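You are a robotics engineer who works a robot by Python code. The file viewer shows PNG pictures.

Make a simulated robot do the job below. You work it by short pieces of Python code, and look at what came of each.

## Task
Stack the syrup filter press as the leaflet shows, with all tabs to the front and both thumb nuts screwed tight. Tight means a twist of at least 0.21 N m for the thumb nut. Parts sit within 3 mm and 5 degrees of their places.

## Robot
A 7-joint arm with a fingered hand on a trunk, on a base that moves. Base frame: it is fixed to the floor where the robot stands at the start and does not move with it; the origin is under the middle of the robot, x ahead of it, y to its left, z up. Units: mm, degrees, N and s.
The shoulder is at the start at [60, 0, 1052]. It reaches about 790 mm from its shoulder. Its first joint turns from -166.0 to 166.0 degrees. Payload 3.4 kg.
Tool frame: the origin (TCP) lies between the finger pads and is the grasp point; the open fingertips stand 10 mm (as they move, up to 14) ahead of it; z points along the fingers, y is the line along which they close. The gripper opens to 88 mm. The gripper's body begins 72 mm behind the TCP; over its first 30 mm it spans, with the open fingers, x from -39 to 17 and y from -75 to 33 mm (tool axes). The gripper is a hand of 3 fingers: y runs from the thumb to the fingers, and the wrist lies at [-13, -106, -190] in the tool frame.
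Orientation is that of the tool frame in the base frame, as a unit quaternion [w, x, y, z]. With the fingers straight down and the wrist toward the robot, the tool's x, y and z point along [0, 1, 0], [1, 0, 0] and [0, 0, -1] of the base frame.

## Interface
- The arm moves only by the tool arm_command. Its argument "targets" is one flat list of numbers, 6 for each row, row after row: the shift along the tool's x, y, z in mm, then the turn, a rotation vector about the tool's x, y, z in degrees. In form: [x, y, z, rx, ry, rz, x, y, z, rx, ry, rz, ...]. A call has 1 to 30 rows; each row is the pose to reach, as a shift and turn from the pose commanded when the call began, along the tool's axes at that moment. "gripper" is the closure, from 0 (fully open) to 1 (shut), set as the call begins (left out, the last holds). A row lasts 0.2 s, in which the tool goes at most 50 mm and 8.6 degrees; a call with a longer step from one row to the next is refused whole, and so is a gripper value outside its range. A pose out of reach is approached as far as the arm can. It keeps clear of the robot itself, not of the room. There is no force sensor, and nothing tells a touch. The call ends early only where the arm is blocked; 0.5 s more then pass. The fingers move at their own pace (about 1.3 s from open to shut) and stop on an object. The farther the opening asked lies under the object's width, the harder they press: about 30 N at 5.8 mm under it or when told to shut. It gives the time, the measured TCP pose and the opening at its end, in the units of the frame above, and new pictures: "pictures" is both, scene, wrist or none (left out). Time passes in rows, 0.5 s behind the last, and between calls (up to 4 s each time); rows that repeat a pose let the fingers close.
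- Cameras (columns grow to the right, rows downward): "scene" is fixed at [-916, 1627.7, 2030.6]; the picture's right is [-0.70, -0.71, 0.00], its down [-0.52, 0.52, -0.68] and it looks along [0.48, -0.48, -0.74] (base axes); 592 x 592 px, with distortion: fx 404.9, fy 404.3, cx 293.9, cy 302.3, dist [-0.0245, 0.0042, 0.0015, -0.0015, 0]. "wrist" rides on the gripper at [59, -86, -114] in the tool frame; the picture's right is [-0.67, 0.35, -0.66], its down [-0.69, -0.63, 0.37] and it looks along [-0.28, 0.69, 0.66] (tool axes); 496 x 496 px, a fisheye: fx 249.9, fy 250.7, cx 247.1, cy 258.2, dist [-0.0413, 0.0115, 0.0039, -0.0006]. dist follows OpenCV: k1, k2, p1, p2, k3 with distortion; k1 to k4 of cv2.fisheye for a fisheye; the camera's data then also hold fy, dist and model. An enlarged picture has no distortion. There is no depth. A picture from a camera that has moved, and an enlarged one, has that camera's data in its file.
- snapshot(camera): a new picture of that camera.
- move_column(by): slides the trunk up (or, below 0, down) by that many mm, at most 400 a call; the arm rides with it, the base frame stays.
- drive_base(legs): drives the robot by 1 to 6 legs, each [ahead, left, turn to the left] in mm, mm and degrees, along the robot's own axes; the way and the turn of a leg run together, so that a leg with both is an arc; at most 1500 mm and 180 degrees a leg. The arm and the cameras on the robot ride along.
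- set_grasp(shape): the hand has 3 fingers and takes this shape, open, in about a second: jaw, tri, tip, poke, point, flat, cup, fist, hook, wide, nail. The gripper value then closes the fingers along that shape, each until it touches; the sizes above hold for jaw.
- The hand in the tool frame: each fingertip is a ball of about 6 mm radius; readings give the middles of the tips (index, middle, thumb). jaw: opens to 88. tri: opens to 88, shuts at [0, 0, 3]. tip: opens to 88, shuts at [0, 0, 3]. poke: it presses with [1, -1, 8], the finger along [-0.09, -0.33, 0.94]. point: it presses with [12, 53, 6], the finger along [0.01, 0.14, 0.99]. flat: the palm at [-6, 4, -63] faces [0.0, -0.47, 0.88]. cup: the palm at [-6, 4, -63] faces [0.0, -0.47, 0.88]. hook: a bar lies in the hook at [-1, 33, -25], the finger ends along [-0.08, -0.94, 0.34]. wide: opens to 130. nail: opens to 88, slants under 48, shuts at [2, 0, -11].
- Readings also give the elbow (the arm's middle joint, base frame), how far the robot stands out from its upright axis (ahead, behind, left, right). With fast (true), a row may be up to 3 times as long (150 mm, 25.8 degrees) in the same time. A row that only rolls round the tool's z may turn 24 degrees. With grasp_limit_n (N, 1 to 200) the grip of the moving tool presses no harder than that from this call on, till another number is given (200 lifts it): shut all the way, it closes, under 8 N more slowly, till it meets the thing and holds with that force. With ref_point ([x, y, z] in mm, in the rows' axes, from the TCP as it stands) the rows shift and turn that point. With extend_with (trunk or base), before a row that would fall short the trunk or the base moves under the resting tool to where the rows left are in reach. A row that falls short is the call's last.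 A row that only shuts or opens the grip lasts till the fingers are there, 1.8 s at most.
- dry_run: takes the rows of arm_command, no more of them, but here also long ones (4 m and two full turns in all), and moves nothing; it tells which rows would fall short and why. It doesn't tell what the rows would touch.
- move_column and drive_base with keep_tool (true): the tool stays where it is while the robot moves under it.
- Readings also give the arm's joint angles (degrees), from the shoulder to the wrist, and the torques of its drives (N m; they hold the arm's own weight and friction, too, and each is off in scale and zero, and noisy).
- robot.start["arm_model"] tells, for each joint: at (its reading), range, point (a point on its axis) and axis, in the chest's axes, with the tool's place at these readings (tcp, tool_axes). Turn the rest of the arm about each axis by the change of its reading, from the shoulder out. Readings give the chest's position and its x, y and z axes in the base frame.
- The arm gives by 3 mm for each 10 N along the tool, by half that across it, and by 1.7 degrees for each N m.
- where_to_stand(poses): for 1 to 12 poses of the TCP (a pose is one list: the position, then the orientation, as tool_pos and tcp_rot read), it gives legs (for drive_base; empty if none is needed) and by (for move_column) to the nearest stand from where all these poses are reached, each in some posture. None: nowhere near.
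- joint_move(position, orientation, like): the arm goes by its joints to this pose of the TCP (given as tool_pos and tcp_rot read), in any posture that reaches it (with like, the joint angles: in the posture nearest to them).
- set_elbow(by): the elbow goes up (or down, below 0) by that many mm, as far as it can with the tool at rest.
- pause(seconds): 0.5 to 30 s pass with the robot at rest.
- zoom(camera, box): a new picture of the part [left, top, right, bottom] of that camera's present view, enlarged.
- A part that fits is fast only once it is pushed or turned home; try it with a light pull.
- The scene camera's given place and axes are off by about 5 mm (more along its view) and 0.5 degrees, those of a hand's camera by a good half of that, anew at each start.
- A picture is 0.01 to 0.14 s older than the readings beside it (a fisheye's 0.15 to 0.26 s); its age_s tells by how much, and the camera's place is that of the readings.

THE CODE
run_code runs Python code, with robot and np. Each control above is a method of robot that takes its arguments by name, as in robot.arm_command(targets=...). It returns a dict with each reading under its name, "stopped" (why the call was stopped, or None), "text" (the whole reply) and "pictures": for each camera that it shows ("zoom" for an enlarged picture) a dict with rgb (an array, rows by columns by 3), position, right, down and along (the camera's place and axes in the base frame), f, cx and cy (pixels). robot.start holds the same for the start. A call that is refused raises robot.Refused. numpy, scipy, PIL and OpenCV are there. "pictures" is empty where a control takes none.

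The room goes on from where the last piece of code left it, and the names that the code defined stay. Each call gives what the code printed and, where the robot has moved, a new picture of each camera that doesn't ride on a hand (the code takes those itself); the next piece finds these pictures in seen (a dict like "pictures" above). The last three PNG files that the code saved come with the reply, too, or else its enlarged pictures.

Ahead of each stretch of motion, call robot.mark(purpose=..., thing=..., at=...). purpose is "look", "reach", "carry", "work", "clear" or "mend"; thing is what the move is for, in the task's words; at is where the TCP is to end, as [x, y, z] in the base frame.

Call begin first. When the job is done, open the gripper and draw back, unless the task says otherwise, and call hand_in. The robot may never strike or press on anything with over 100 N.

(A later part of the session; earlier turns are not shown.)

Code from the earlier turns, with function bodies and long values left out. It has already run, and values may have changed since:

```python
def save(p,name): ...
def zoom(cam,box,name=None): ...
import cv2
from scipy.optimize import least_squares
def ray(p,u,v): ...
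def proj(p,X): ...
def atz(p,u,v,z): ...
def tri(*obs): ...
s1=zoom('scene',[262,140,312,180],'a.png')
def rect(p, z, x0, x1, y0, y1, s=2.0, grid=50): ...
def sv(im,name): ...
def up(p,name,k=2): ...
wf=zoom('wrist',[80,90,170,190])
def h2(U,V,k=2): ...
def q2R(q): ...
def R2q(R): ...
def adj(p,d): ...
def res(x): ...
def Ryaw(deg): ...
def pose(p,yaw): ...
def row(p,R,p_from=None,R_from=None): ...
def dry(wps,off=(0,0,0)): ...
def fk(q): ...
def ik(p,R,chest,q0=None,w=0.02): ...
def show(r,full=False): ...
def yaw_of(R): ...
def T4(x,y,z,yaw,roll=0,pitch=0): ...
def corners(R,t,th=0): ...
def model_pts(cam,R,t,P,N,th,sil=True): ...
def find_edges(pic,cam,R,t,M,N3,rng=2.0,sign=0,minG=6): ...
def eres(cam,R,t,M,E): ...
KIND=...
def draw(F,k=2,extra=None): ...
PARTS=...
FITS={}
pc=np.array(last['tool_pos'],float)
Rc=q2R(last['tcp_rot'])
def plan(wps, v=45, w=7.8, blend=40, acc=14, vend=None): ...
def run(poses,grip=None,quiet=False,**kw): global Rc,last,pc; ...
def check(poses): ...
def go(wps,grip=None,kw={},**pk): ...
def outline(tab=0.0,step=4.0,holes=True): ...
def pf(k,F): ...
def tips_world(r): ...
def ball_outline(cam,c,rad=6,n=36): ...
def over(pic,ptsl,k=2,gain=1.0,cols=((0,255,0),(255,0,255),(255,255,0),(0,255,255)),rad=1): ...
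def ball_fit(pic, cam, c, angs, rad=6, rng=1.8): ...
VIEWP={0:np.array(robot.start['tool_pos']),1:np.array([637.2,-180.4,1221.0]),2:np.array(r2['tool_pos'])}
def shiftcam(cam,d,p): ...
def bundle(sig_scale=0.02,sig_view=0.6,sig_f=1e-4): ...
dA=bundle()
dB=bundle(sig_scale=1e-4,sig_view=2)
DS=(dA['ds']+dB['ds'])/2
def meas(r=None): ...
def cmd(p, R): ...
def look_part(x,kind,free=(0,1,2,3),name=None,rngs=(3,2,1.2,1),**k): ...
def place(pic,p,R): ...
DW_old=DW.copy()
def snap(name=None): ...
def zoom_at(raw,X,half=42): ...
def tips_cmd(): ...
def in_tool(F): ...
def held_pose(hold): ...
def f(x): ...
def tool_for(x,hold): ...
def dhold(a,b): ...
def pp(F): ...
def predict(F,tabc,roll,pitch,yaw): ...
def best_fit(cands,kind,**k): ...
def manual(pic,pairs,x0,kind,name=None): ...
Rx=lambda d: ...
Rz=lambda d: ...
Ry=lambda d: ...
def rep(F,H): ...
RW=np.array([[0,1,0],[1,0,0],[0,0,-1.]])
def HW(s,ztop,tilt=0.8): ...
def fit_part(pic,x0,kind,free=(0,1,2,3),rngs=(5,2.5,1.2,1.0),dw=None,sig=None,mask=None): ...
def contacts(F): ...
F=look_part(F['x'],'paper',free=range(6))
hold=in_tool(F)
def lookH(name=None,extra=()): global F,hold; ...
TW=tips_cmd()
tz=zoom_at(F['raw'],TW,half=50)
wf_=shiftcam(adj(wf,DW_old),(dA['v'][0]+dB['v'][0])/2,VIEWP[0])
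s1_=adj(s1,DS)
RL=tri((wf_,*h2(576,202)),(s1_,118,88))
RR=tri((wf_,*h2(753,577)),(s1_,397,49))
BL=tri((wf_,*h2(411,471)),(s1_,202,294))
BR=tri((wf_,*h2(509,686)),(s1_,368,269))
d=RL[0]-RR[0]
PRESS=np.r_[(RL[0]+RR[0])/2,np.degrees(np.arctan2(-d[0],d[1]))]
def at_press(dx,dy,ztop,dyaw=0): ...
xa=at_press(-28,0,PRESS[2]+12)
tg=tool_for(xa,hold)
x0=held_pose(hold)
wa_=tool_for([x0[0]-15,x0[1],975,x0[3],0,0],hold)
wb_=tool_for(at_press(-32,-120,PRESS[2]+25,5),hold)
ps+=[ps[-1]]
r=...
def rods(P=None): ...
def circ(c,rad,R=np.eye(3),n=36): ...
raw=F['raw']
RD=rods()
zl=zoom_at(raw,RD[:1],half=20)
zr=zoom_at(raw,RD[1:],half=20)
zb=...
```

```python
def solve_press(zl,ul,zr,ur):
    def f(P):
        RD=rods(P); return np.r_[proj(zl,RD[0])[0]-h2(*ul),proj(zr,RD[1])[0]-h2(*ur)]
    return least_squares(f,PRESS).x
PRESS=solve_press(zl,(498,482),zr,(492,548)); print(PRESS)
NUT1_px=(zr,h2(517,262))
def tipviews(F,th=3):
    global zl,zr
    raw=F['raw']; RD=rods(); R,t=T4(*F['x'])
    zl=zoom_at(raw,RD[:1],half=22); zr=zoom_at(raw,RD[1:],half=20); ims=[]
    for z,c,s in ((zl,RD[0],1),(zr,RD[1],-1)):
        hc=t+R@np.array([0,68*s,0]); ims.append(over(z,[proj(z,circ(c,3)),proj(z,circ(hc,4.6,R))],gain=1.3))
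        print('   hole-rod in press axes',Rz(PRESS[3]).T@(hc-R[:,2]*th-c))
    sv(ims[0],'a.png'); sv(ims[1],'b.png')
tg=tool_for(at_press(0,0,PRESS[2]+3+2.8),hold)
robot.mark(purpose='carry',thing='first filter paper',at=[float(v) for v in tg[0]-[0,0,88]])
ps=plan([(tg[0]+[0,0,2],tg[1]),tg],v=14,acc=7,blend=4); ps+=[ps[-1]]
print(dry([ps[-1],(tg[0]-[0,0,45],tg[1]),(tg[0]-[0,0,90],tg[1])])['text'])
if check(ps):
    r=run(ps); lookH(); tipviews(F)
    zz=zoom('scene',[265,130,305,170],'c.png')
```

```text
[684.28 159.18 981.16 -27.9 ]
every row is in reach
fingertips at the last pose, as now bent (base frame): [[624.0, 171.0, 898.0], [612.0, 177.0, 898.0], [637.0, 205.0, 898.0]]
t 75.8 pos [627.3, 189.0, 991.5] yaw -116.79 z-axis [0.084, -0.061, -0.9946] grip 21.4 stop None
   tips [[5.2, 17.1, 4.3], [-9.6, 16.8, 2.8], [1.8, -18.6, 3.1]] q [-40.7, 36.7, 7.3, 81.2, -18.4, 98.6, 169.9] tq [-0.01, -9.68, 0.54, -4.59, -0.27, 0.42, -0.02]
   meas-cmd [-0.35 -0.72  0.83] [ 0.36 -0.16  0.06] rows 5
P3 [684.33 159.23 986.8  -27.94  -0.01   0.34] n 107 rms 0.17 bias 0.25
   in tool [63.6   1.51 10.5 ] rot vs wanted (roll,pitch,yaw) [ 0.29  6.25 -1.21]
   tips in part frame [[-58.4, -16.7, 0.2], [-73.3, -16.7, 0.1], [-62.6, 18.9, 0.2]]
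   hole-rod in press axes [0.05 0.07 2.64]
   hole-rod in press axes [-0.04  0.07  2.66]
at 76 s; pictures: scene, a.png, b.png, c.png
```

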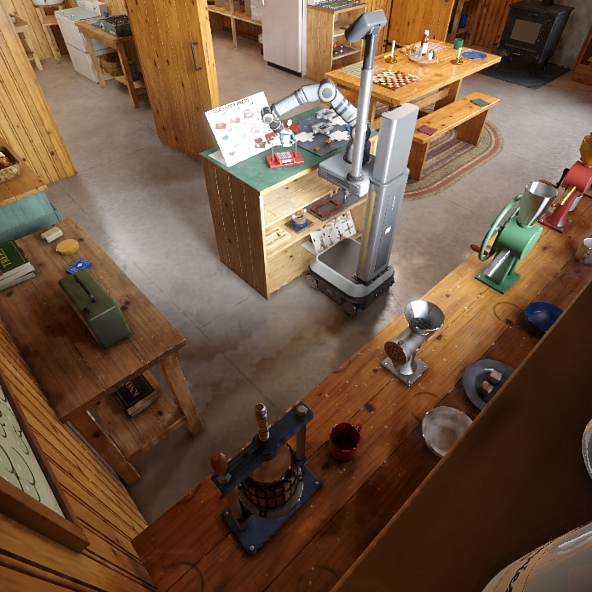

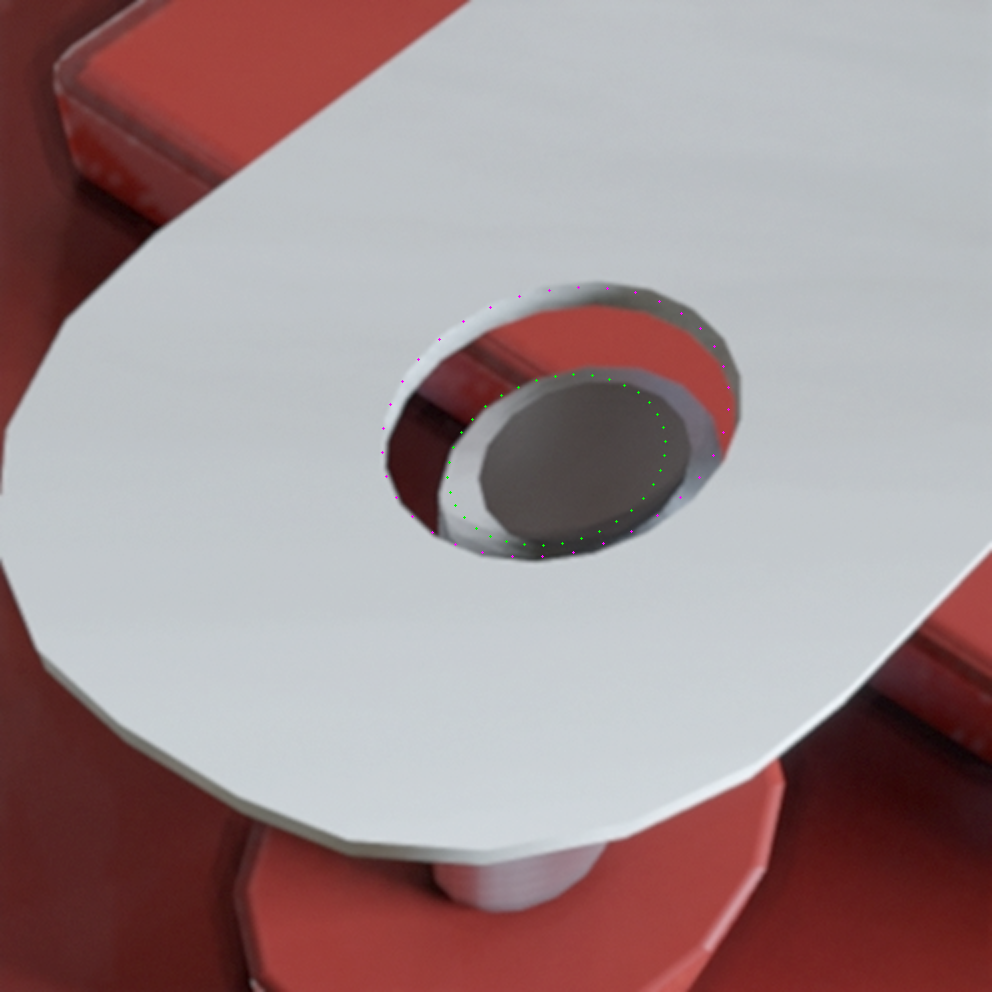

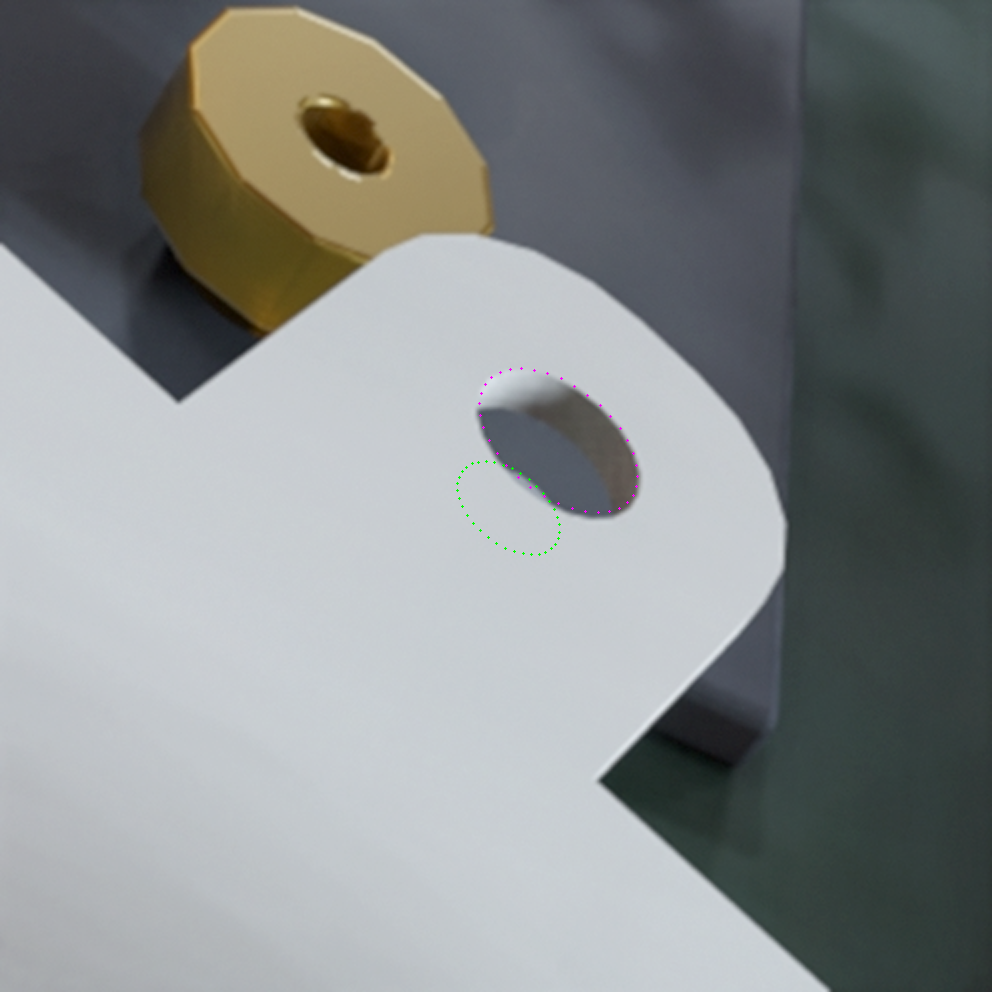

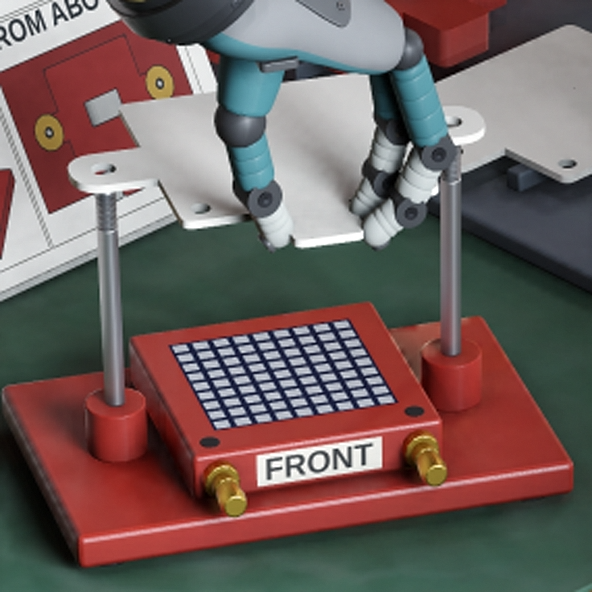

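```python
HR=4.75
def shift_press(z,uv,i=0):
    c=rods()[i]; d=atz(z,*h2(*uv),c[2])-c; PRESS[:2]+=d[:2]; print('press shifted',d,PRESS)
shift_press(zl,(580,465))
tg=tool_for(at_press(0,0,PRESS[2]+3+1.5),hold); t2=tool_for(at_press(0,0,PRESS[2]-4),hold)
ps=plan([tg,t2],v=3.5,acc=3,blend=1); ps+=[ps[-1]]
r=run(ps); h_before=hold; lookH(extra=[[0,0,6,0,0,-6]]); print(dhold(h_before,hold)); tipviews(F)
zz=zoom('scene',[265,130,305,170],'c.png')
```

```text
press shifted [-0.68  0.14  0.  ] [683.6  159.32 981.16 -27.9 ]
t 76.9 pos [628.1, 189.0, 981.6] yaw -116.95 z-axis [0.0879, -0.0703, -0.9936] grip 21.3 stop None
   tips [[5.2, 17.1, 4.3], [-9.6, 16.8, 2.8], [0.4, -18.7, 2.7]] q [-41.1, 37.4, 7.1, 82.1, -18.7, 97.2, 170.9] tq [-0.24, -9.71, 0.59, -4.49, -0.2, 0.43, -0.01]
   meas-cmd [ 1.22 -0.78  0.96] [-0.01 -0.09 -0.13] rows 5
P3 [683.59 160.16 977.91 -27.06   0.06  -0.74] n 105 rms 0.16 bias 0.25
   in tool [63.29  0.78  9.69] rot vs wanted (roll,pitch,yaw) [ 0.39  5.51 -0.38]
   tips in part frame [[-58.3, -16.6, 0.2], [-73.1, -16.4, 0.2], [-63.4, 19.2, 0.4]]
(array([-0.3 , -0.73, -0.81]), array([ 0.06, -0.73,  0.84]))
   hole-rod in press axes [-1.36  0.74 -6.17]
   hole-rod in press axes [ 0.63  0.75 -6.31]
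at 77 s; pictures: scene, a.png, b.png, c.png
```

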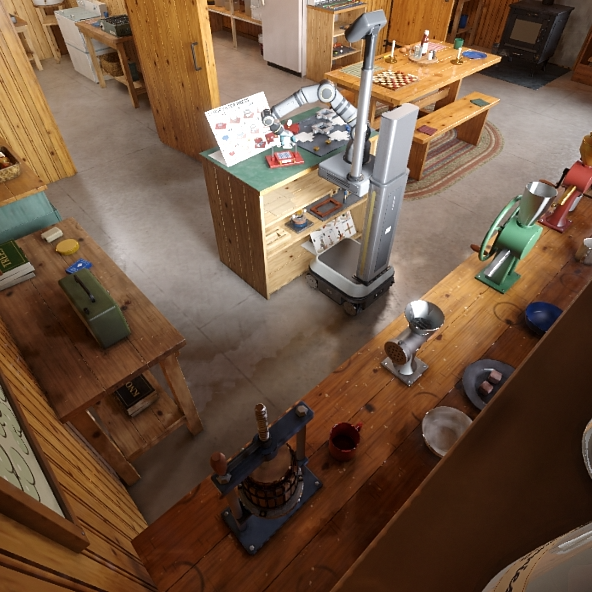

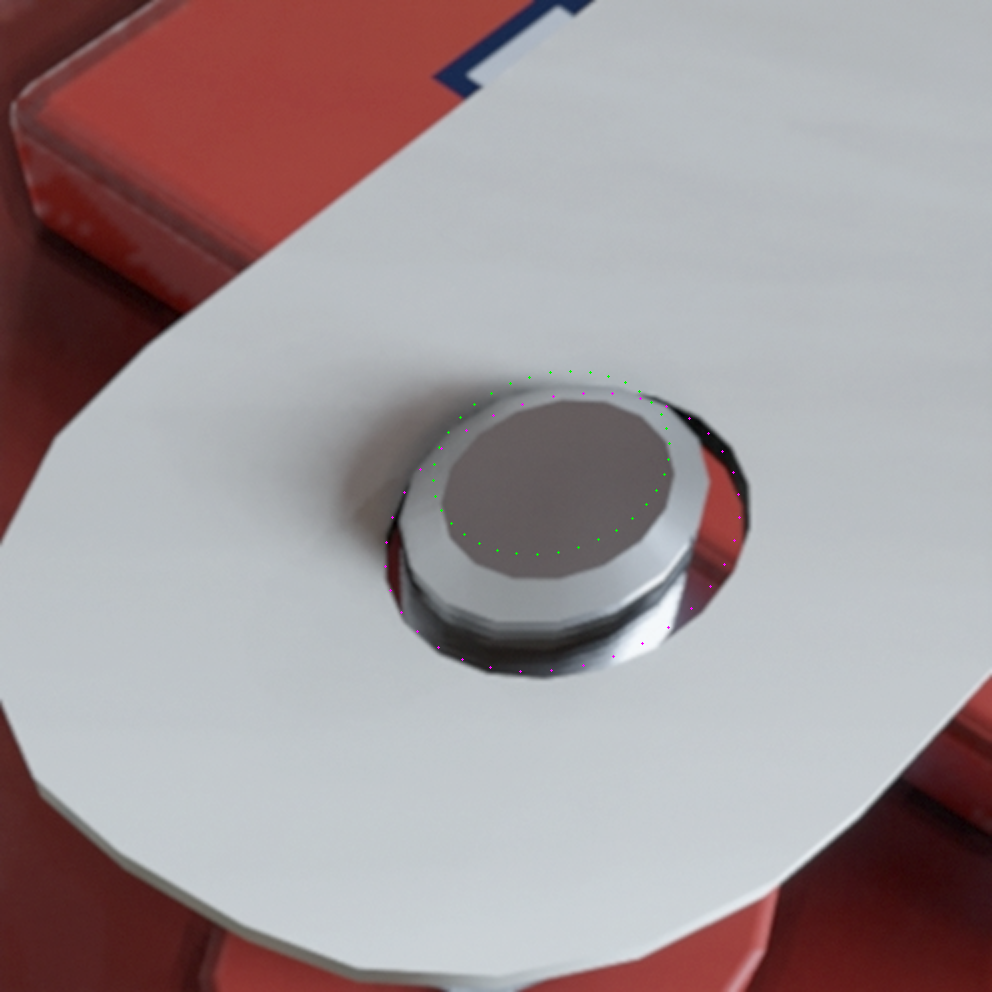

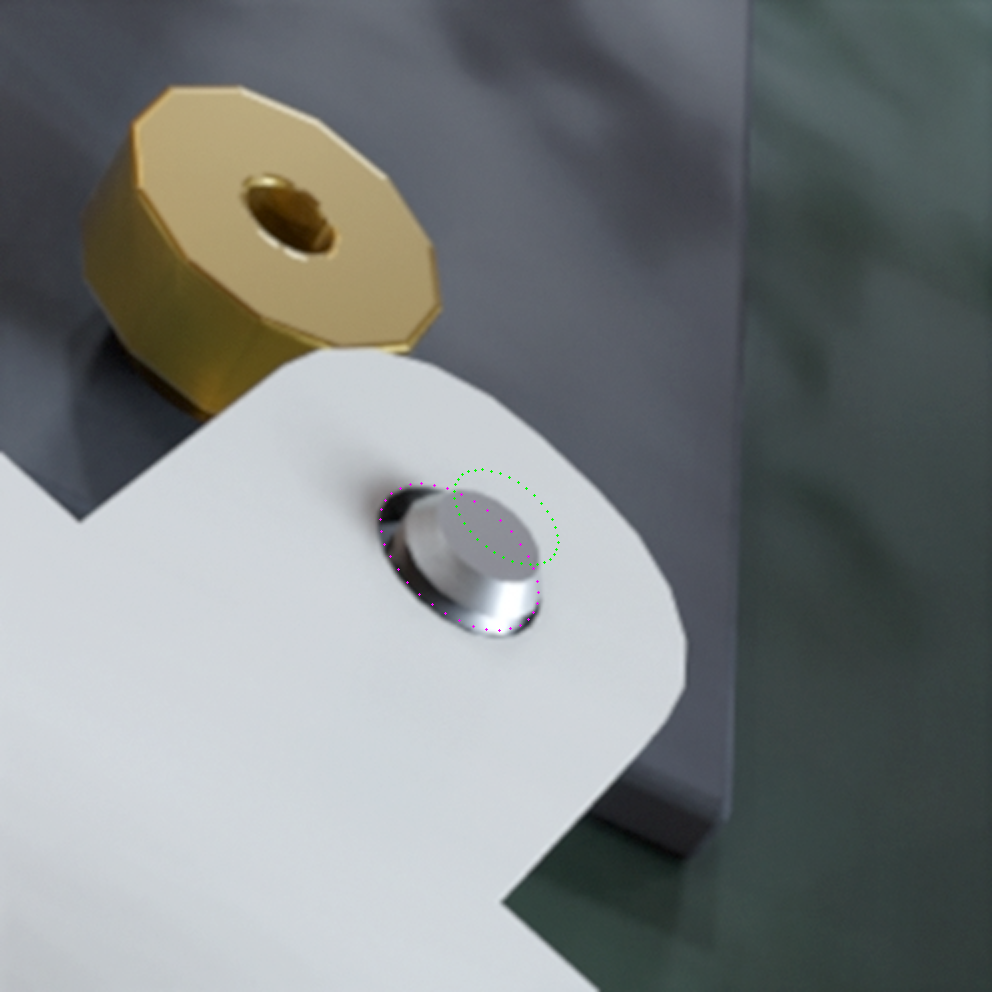

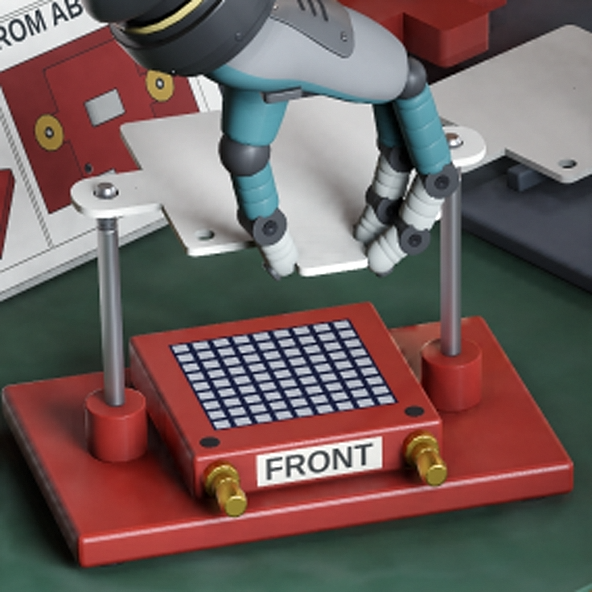

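```python
PRESS=solve_press(zl,(557,489),zr,(490,535)); print(PRESS)
SEAT=PRESS[2]-86.6
hm=(h_before[0]+[0,0,-0.4],h_before[1]@Ry(-0.4))
t1=tool_for(at_press(0,0,PRESS[2]-10),hm); t2=tool_for(at_press(0,0,SEAT+3+2.0),hm)
ps=plan([t1,t2],v=12,acc=4,blend=3); ps+=[ps[-1]]
if check(ps): r=run(ps)
lookH('a.png',extra=[[0,0,6,0,0,-6]]); print(dhold(h_before,hold), 'above seat',F['x'][2]-3-SEAT)
zz=zoom('scene',[265,135,305,175]); up(zz,'c.png')
```

```text
[683.56 159.72 979.85 -27.66]
t 79.0 pos [627.1, 189.8, 903.4] yaw -116.33 z-axis [0.0829, -0.0665, -0.9943] grip 21.3 stop None
   tips [[5.2, 17.1, 4.3], [-8.9, 17.1, 3.8], [0.4, -18.7, 2.7]] q [-45.3, 45.8, 1.2, 83.5, -16.0, 86.8, 170.9] tq [-0.81, -9.5, 0.1, -4.24, -0.14, 0.43, -0.03]
   meas-cmd [ 0.34 -0.1   1.61] [-0.03 -0.11  0.23] rows 10
P3 [683.49 159.82 898.81 -27.34   0.17  -0.52] n 106 rms 0.13 bias 0.25
   in tool [63.55  1.46  9.53] rot vs wanted (roll,pitch,yaw) [ 0.46  5.33 -0.9 ]
   tips in part frame [[-58.4, -16.4, 0.2], [-72.4, -16.7, -0.6], [-63.8, 19.3, 0.4]]
(array([-0.05, -0.05, -0.97]), array([ 0.17, -0.92,  0.32])) above seat 2.5566587005016572
at 79 s; pictures: scene, a.png, c.png
```

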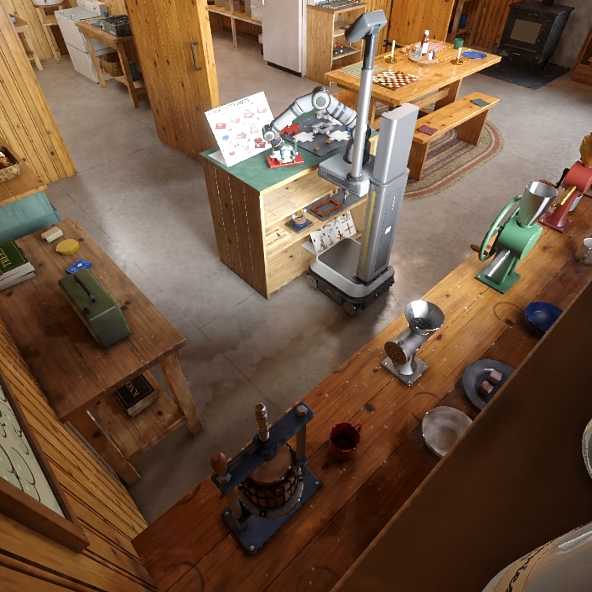

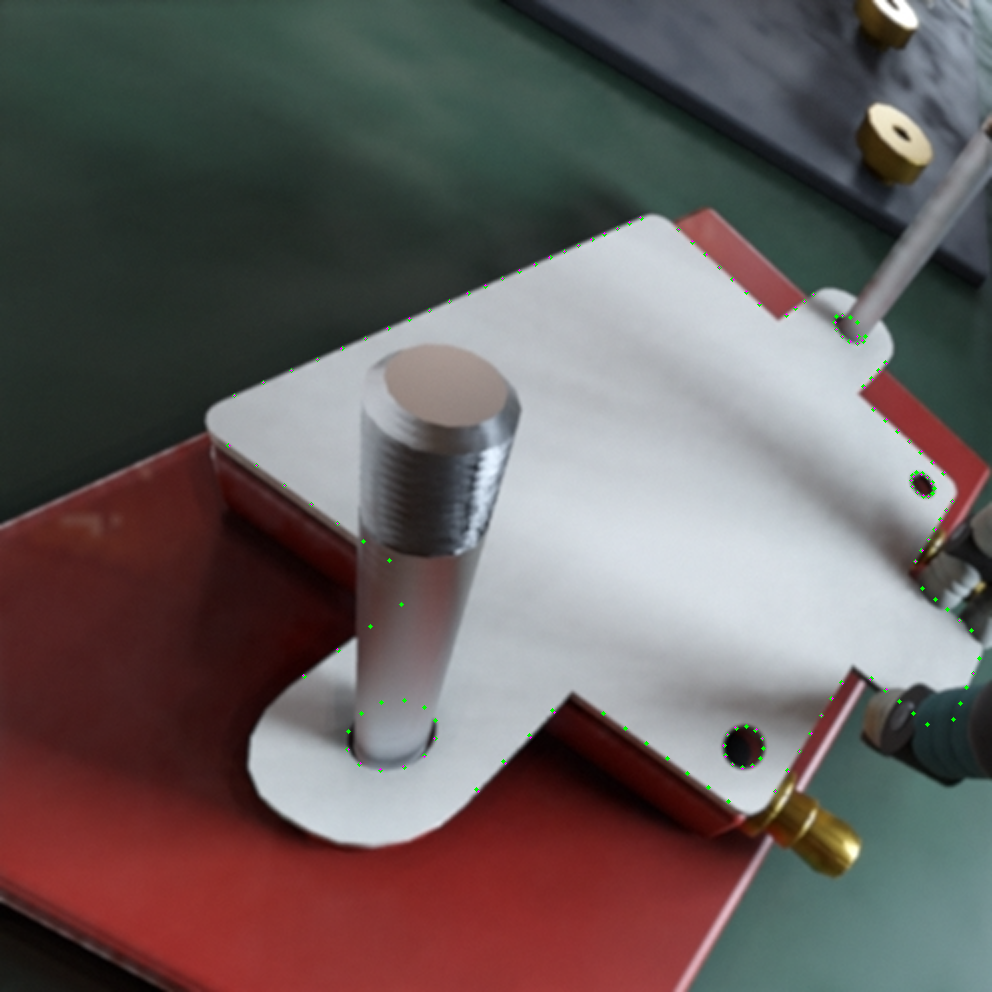

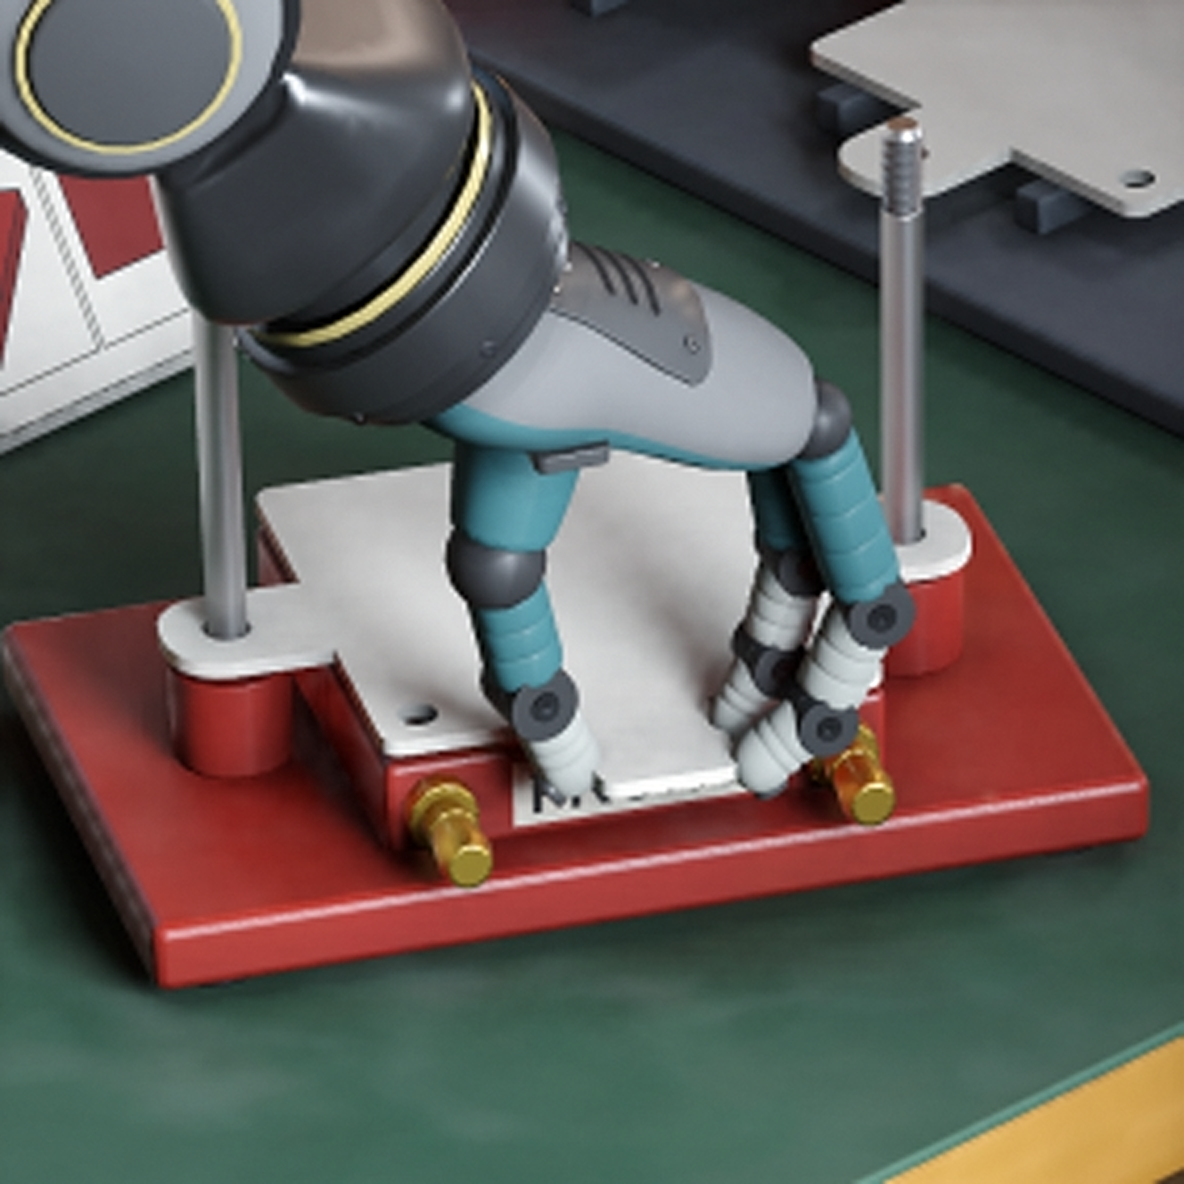

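```python
r=run([(pc-[0,0,2.0],Rc)]*2)
robot.mark(purpose='clear',thing='first filter paper',at=[float(v) for v in pc+[0,0,110]])
r=run([(pc,Rc)]*2,grip=1-38/88,grasp_limit_n=200)
F=look_part(at_press(0,0,SEAT+3),'paper',free=range(6)); pf('placed',F); STACK=[F['x'].copy()]
def rect_part(Fx,z=0,s=5,lim=90):
    R,t=T4(*Fx['x']); g=np.arange(-lim,lim,1/s); X,Y=np.meshgrid(-g,-g,indexing='ij'); P=(R@np.stack([X.ravel(),Y.ravel(),np.full(X.size,z)])).T+t
    uv=proj(Fx['cam'],P).astype(np.float32); im=cv2.remap(np.asarray(Fx['pic']['rgb']).astype(np.uint8),uv[:,0].reshape(X.shape),uv[:,1].reshape(X.shape),cv2.INTER_CUBIC)
    for a in range(-80,81,10):
        for b in range(-80,81,10): cv2.drawMarker(im,(int((lim-b)*s),int((lim-a)*s)),(255,255,0) if a and b else (255,0,0),cv2.MARKER_CROSS,5,1)
    return im
sv(rect_part(FITS[(1,'F1')]),'a.png'); sv(rect_part(FITS[(1,'B')]),'b.png')
```

```text
t 79.5 pos [626.9, 190.3, 900.9] yaw -116.58 z-axis [0.0852, -0.0652, -0.9942] grip 21.3 stop None
   tips [[5.2, 17.1, 4.3], [-8.9, 17.1, 3.8], [0.4, -18.7, 2.7]] q [-45.4, 46.3, 1.2, 83.3, -16.0, 86.6, 170.9] tq [-0.45, -9.24, 0.33, -4.27, -0.19, 0.19, -0.02]
   meas-cmd [0.14 0.4  1.11] [ 0.07 -0.26 -0.01] rows 2
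t 81.1 pos [625.0, 189.8, 900.0] yaw -116.46 z-axis [0.0853, -0.0651, -0.9942] grip 36.2 stop None
   tips [[4.8, 24.0, 4.4], [-9.1, 25.2, 3.3], [0.4, -26.2, 3.1]] q [-45.4, 46.3, 1.2, 83.3, -16.0, 86.5, 170.9] tq [-0.13, -9.78, 0.23, -4.37, -0.22, 0.52, -0.01]
   meas-cmd [-1.76 -0.1   0.21] [ 0.06 -0.26  0.1 ] rows 2
placed [683.29 159.17 897.74 -27.8    0.01   0.15] n 104 rms 0.13 bias 0.25
at 81 s; pictures: scene, a.png, b.png
```

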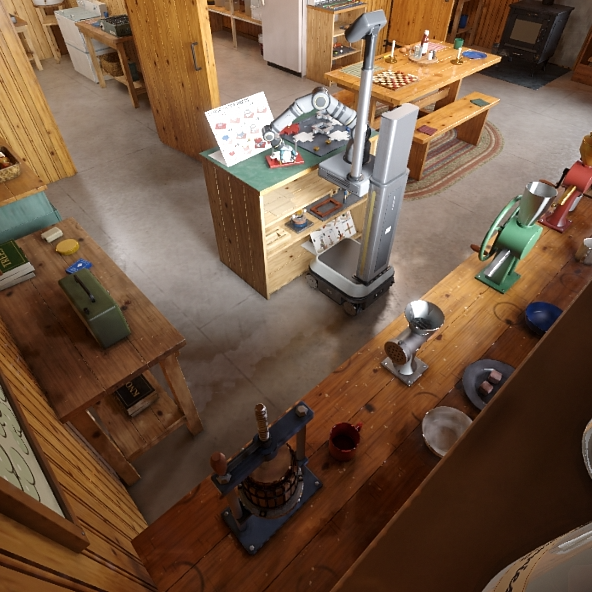

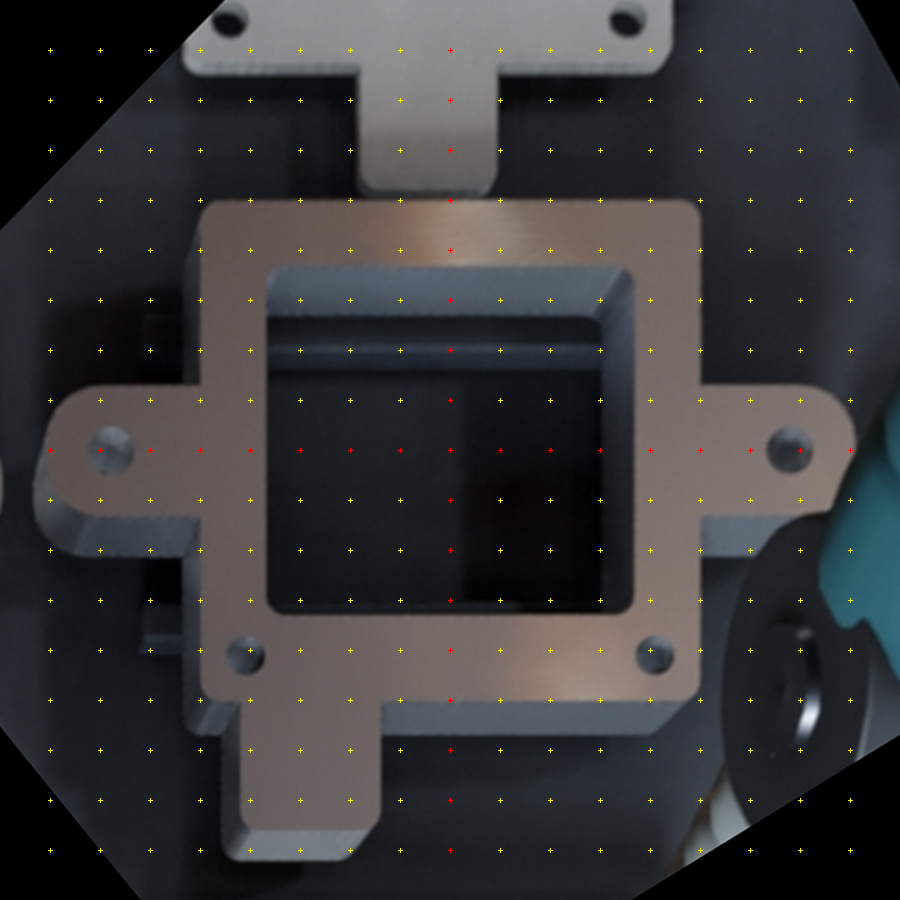

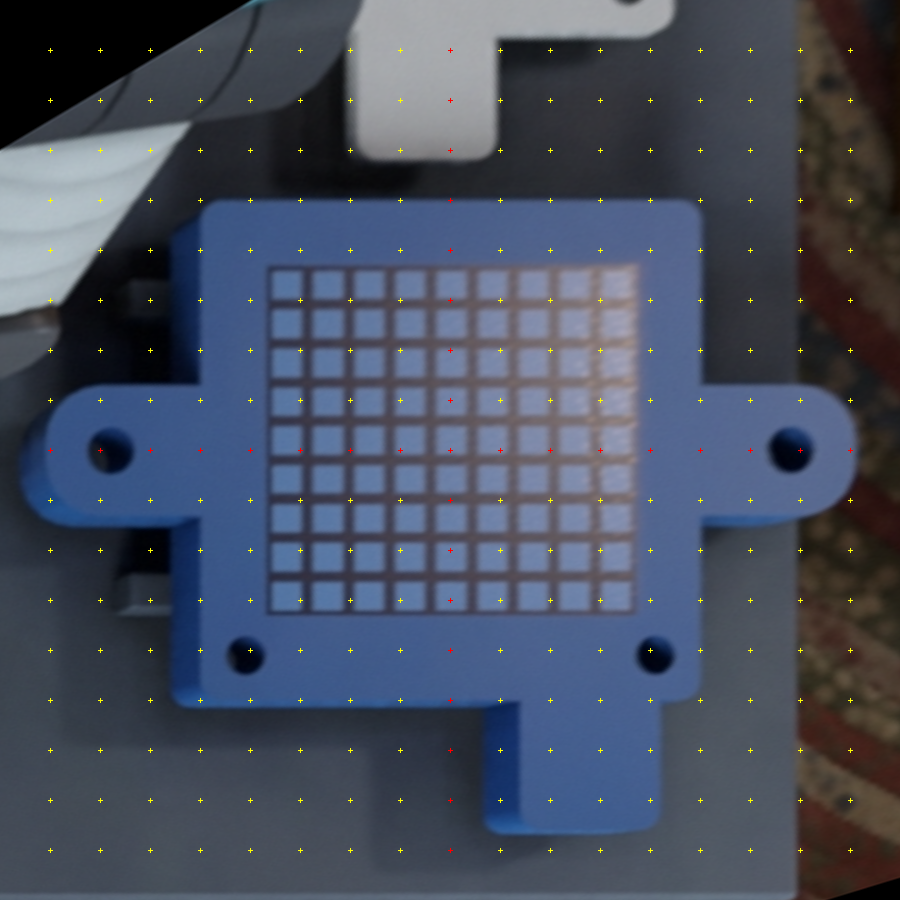

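```python
_outline2=outline
def outline(tab=0.0,step=4.0,holes=True):
    P,N=_outline2(tab,step,holes)
    if tab>0:
        s=np.arange(-31,32,4.); s2=np.arange(-27,32,4.); o=np.ones_like(s); o2=np.ones_like(s2)
        P=np.r_[P,np.c_[37*o,s],np.c_[-33*o,s],np.c_[s2,37*o2],np.c_[s2,-37*o2]]; N=np.r_[N,np.c_[-o,0*o],np.c_[o,0*o],np.c_[0*o2,-o2],np.c_[0*o2,o2]]
    return P,N
KIND['blue']['th']=10; PR=3.8
HF=(np.array([-2.5,41.3,-3.7]),RW)
tg=tool_for([*PARTS['F1'][1],0,0],HF); print(tg[0])
robot.mark(purpose='reach',thing='first frame',at=[float(v) for v in tg[0]])
ps=plan([(np.r_[pc[:2]+[-8,4],1015],Rc),(tg[0]+[0,60,110],tg[1]),(tg[0]+[0,0,22],tg[1])],blend=55); ps+=[ps[-1]]
if check(ps): r=run(ps,grip=1-34/88)
F=look_part(PARTS['F1'][1],'frame',name='a.png'); pf('F1',F)
zz=zoom('scene',[265,135,305,175],'c.png')
```

```text
[ 751.8  -276.85  889.  ]
t 86.8 pos [752.1, -278.5, 911.6] yaw -0.65 z-axis [-0.0028, 0.0, -1.0] grip 32.6 stop None
   tips [[4.9, 23.7, 4.0], [-8.8, 23.2, 4.1], [0.6, -23.8, 2.5]] q [46.1, 33.7, 10.6, 102.6, 49.8, 21.2, -81.8] tq [0.18, -8.43, 1.0, -4.77, 0.05, 0.03, -0.05]
   meas-cmd [ 0.3  -1.65  0.6 ] [ 0.    0.16 -0.02] rows 23
F1 [ 794.4  -277.85  890.44   -0.7     0.      0.  ] n 98 rms 0.11 bias 0.12
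at 87 s; pictures: scene, a.png, c.png
```

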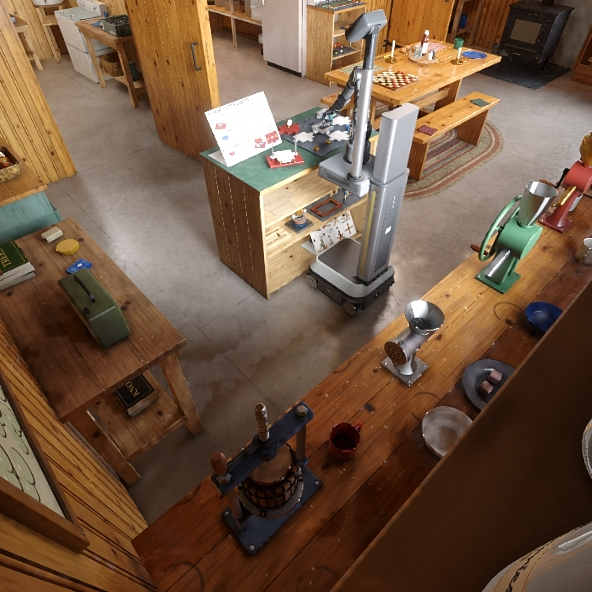

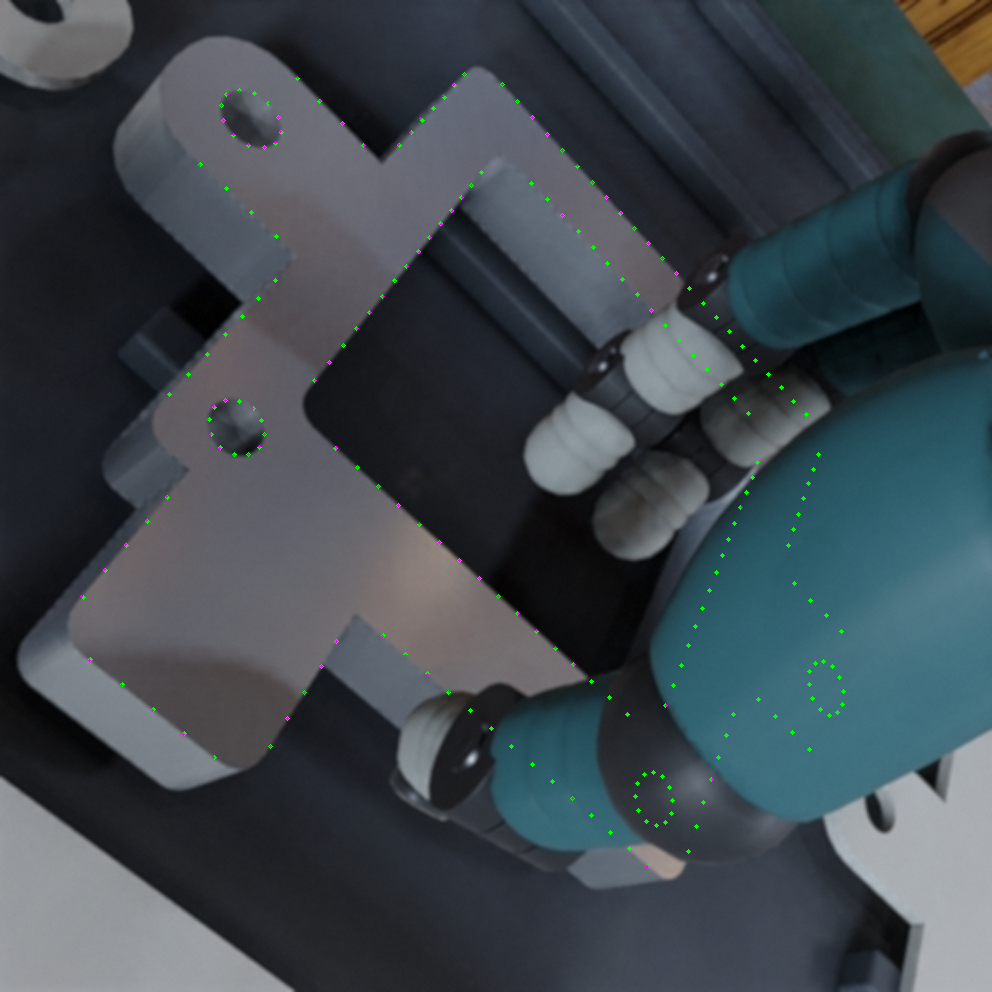

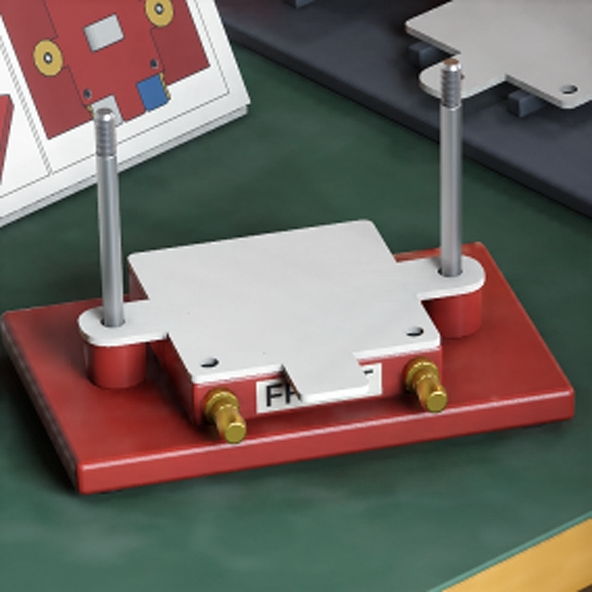

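```python
HF=(np.array([-2.5,41.3,-2.8]),RW)
tg=tool_for([*F['x'][:4],0,0],HF)
ps=plan([tg],v=9,acc=5); r=run(ps+[ps[-1]])
F=look_part(F['x'],'frame',free=range(6)); pf('F1',F); rep(F,HF); contacts(F)
tg=tool_for([*F['x'][:4],0,0],HF)
r=run([tg]*4,grip=1.0,grasp_limit_n=25)
F=look_part(F['x'],'frame',free=range(6)); pf('F1',F); rep(F,HF); contacts(F); hold=in_tool(F)
def lookH(kind,H,name=None,extra=()):
    global F,hold
    x=np.array(held_pose(hold)); F=best_fit([x]+[x+np.array(e) for e in extra],kind); pf(kind,F); rep(F,H); contacts(F); hold=in_tool(F)
    if name: sv(draw(F),name)
robot.mark(purpose='carry',thing='first frame',at=[647,179,911])
ps=plan([(pc+np.array([0,0,10.]),Rc)],v=5,acc=4); r=run(ps+[ps[-1]])
lookH('frame',HF,extra=[[0,0,-3,0,0,4]])
r=robot.pause(seconds=0.5); last=r; show(r)
lookH('frame',HF,'a.png')
```

```text
t 88.4 pos [752.9, -276.1, 887.9] yaw -0.65 z-axis [-0.0028, 0.0, -1.0] grip 32.6 stop None
   tips [[4.9, 23.7, 4.0], [-8.8, 23.2, 4.1], [0.6, -23.8, 2.5]] q [48.6, 37.5, 13.9, 102.6, 52.2, 17.7, -86.3] tq [0.02, -9.36, 1.2, -4.19, -0.02, 0.12, -0.03]
   meas-cmd [-0.23 -1.25  0.26] [0.   0.16 0.05] rows 5
F1 [ 794.33 -278.36  892.3    -0.82   -0.04    0.05] n 105 rms 0.12 bias 0.12
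   in tool [-3.01 41.23 -4.66] rot vs wanted (roll,pitch,yaw) [-0.04  0.05 -0.12]
   tips in part frame [[-17.5, 7.9, -8.7], [-18.0, -5.8, -8.8], [-65.0, 3.5, -7.2]]
t 89.7 pos [753.6, -276.0, 888.8] yaw -0.65 z-axis [-0.0028, 0.0, -1.0] grip 9.3 stop None
   tips [[6.5, 8.4, 3.8], [-9.0, 9.6, 3.2], [0.8, -15.0, 3.0]] q [48.4, 37.2, 13.7, 102.7, 52.1, 17.9, -86.0] tq [-0.13, -8.64, 1.49, -4.01, 0.02, 0.14, -0.08]
   meas-cmd [ 0.53 -0.73 -0.7 ] [0.   0.16 0.17] rows 4
F1 [ 792.76 -278.73  891.49   -1.03   -0.03    0.09] n 120 rms 0.11 bias 0.12
   in tool [-2.89 39.74 -1.99] rot vs wanted (roll,pitch,yaw) [-0.03  0.09 -0.21]
   tips in part frame [[-31.4, 9.3, -5.8], [-30.1, -6.2, -5.2], [-54.7, 3.5, -5.1]]
t 91.1 pos [752.7, -275.7, 897.5] yaw -0.65 z-axis [-0.0042, 0.0014, -1.0] grip 6.4 stop None
   tips [[4.8, 7.9, 3.6], [-8.4, 9.8, 3.0], [-0.3, -13.4, 2.5]] q [47.4, 35.5, 12.4, 103.0, 50.9, 19.2, -84.0] tq [-0.65, -10.33, 1.08, -5.88, 0.07, 0.06, 0.04]
   meas-cmd [-0.37 -0.43 -2.  ] [0.08 0.24 0.17] rows 4
frame [ 793.81 -276.65  898.32    2.37   -1.7     4.99] n 116 rms 0.11 bias 0.12
   in tool [-0.79 40.76  1.18] rot vs wanted (roll,pitch,yaw) [-1.83  4.94  3.26]
   tips in part frame [[-32.2, 7.6, -5.0], [-31.1, -5.7, -4.7], [-53.7, 3.7, -5.9]]
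t 91.6 pos [752.8, -276.3, 900.4] yaw -0.65 z-axis [-0.0043, -0.0014, -1.0] grip 6.4 stop None
   tips [[4.8, 7.9, 3.6], [-8.4, 9.8, 3.0], [-0.3, -13.4, 2.5]] q [47.3, 35.4, 12.3, 103.0, 50.8, 19.4, -83.8] tq [-0.31, -9.85, 1.28, -5.99, 0.12, -0.01, 0.01]
frame [ 793.94 -276.39  897.97    2.89   -1.89    5.37] n 115 rms 0.10 bias 0.12
   in tool [-0.53 40.89  1.53] rot vs wanted (roll,pitch,yaw) [-2.06  5.31  3.79]
   tips in part frame [[-32.2, 7.6, -4.9], [-31.3, -5.7, -4.6], [-53.8, 3.9, -5.9]]
at 92 s; pictures: scene, a.png
```

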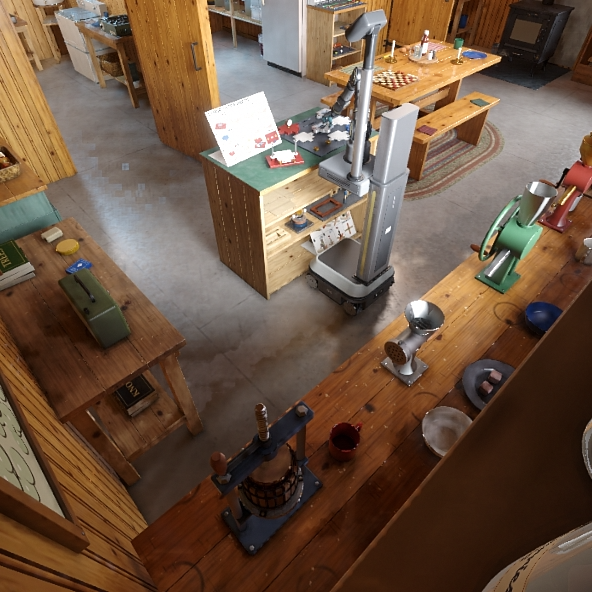

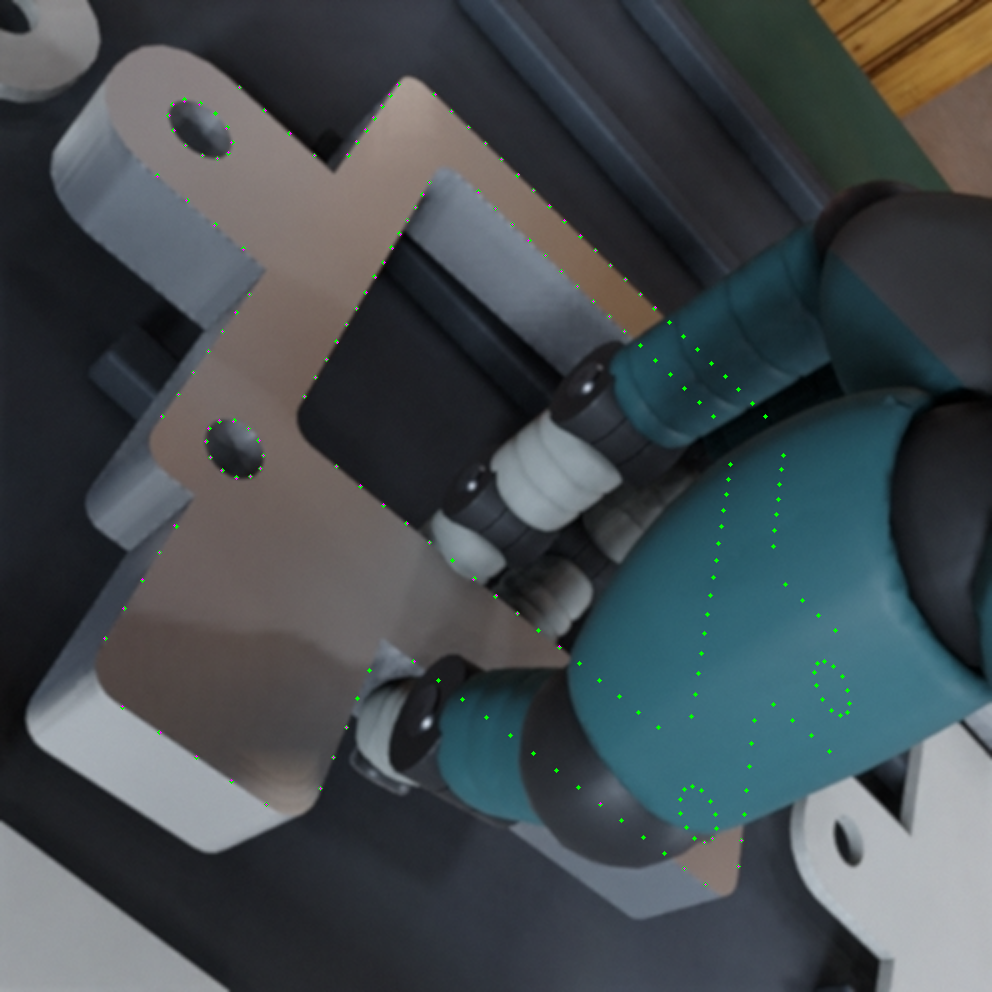

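```python
x=F['x'].copy(); x[2]+=15; x[4]=0; x[5]=0
ps=plan([tool_for(x,hold)],v=8,w=3,acc=5); r=run(ps+[ps[-1]])
lookH('frame',HF,extra=[[0,0,-3,0,0,4]])
r=robot.pause(seconds=0.5); last=r; show(r)
lookH('frame',HF,'a.png')
zz=zoom('scene',[305,115,335,145],'c.png')
```

```text
t 92.7 pos [751.1, -276.2, 911.0] yaw -1.07 z-axis [0.0879, 0.036, -0.9955] grip 6.0 stop None
   tips [[4.8, 7.9, 3.6], [-10.1, 9.9, 2.5], [0.5, -14.4, 1.2]] q [58.2, 35.0, 22.4, 106.0, 59.7, 18.2, -95.5] tq [0.19, -9.8, 1.94, -5.63, 0.18, 0.36, -0.01]
   meas-cmd [-2.   -1.    0.21] [-0.08  0.23 -0.07] rows 4
frame [ 793.88 -278.2   912.19   -0.21    0.68    0.99] n 94 rms 0.11 bias 0.12
   in tool [-2.38 40.78  2.24] rot vs wanted (roll,pitch,yaw) [-1.52  6.24  0.64]
   tips in part frame [[-32.5, 7.6, -4.7], [-30.7, -7.3, -3.8], [-54.9, 3.5, -4.9]]
t 93.2 pos [751.1, -276.2, 911.1] yaw -1.15 z-axis [0.0907, 0.0359, -0.9952] grip 6.0 stop None
   tips [[4.8, 7.9, 3.6], [-10.1, 9.9, 2.5], [0.5, -14.4, 1.2]] q [58.2, 35.0, 22.4, 105.9, 59.7, 18.2, -95.5] tq [-0.46, -9.44, 1.82, -5.88, 0.13, 0.24, 0.03]
frame [ 794.   -278.14  912.12   -0.1     0.74    0.89] n 105 rms 0.11 bias 0.12
   in tool [-2.32 40.9   2.32] rot vs wanted (roll,pitch,yaw) [-1.46  6.14  0.75]
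   tips in part frame [[-32.6, 7.6, -4.6], [-30.9, -7.3, -3.7], [-55.1, 3.6, -4.7]]
at 93 s; pictures: scene, a.png, c.png
```

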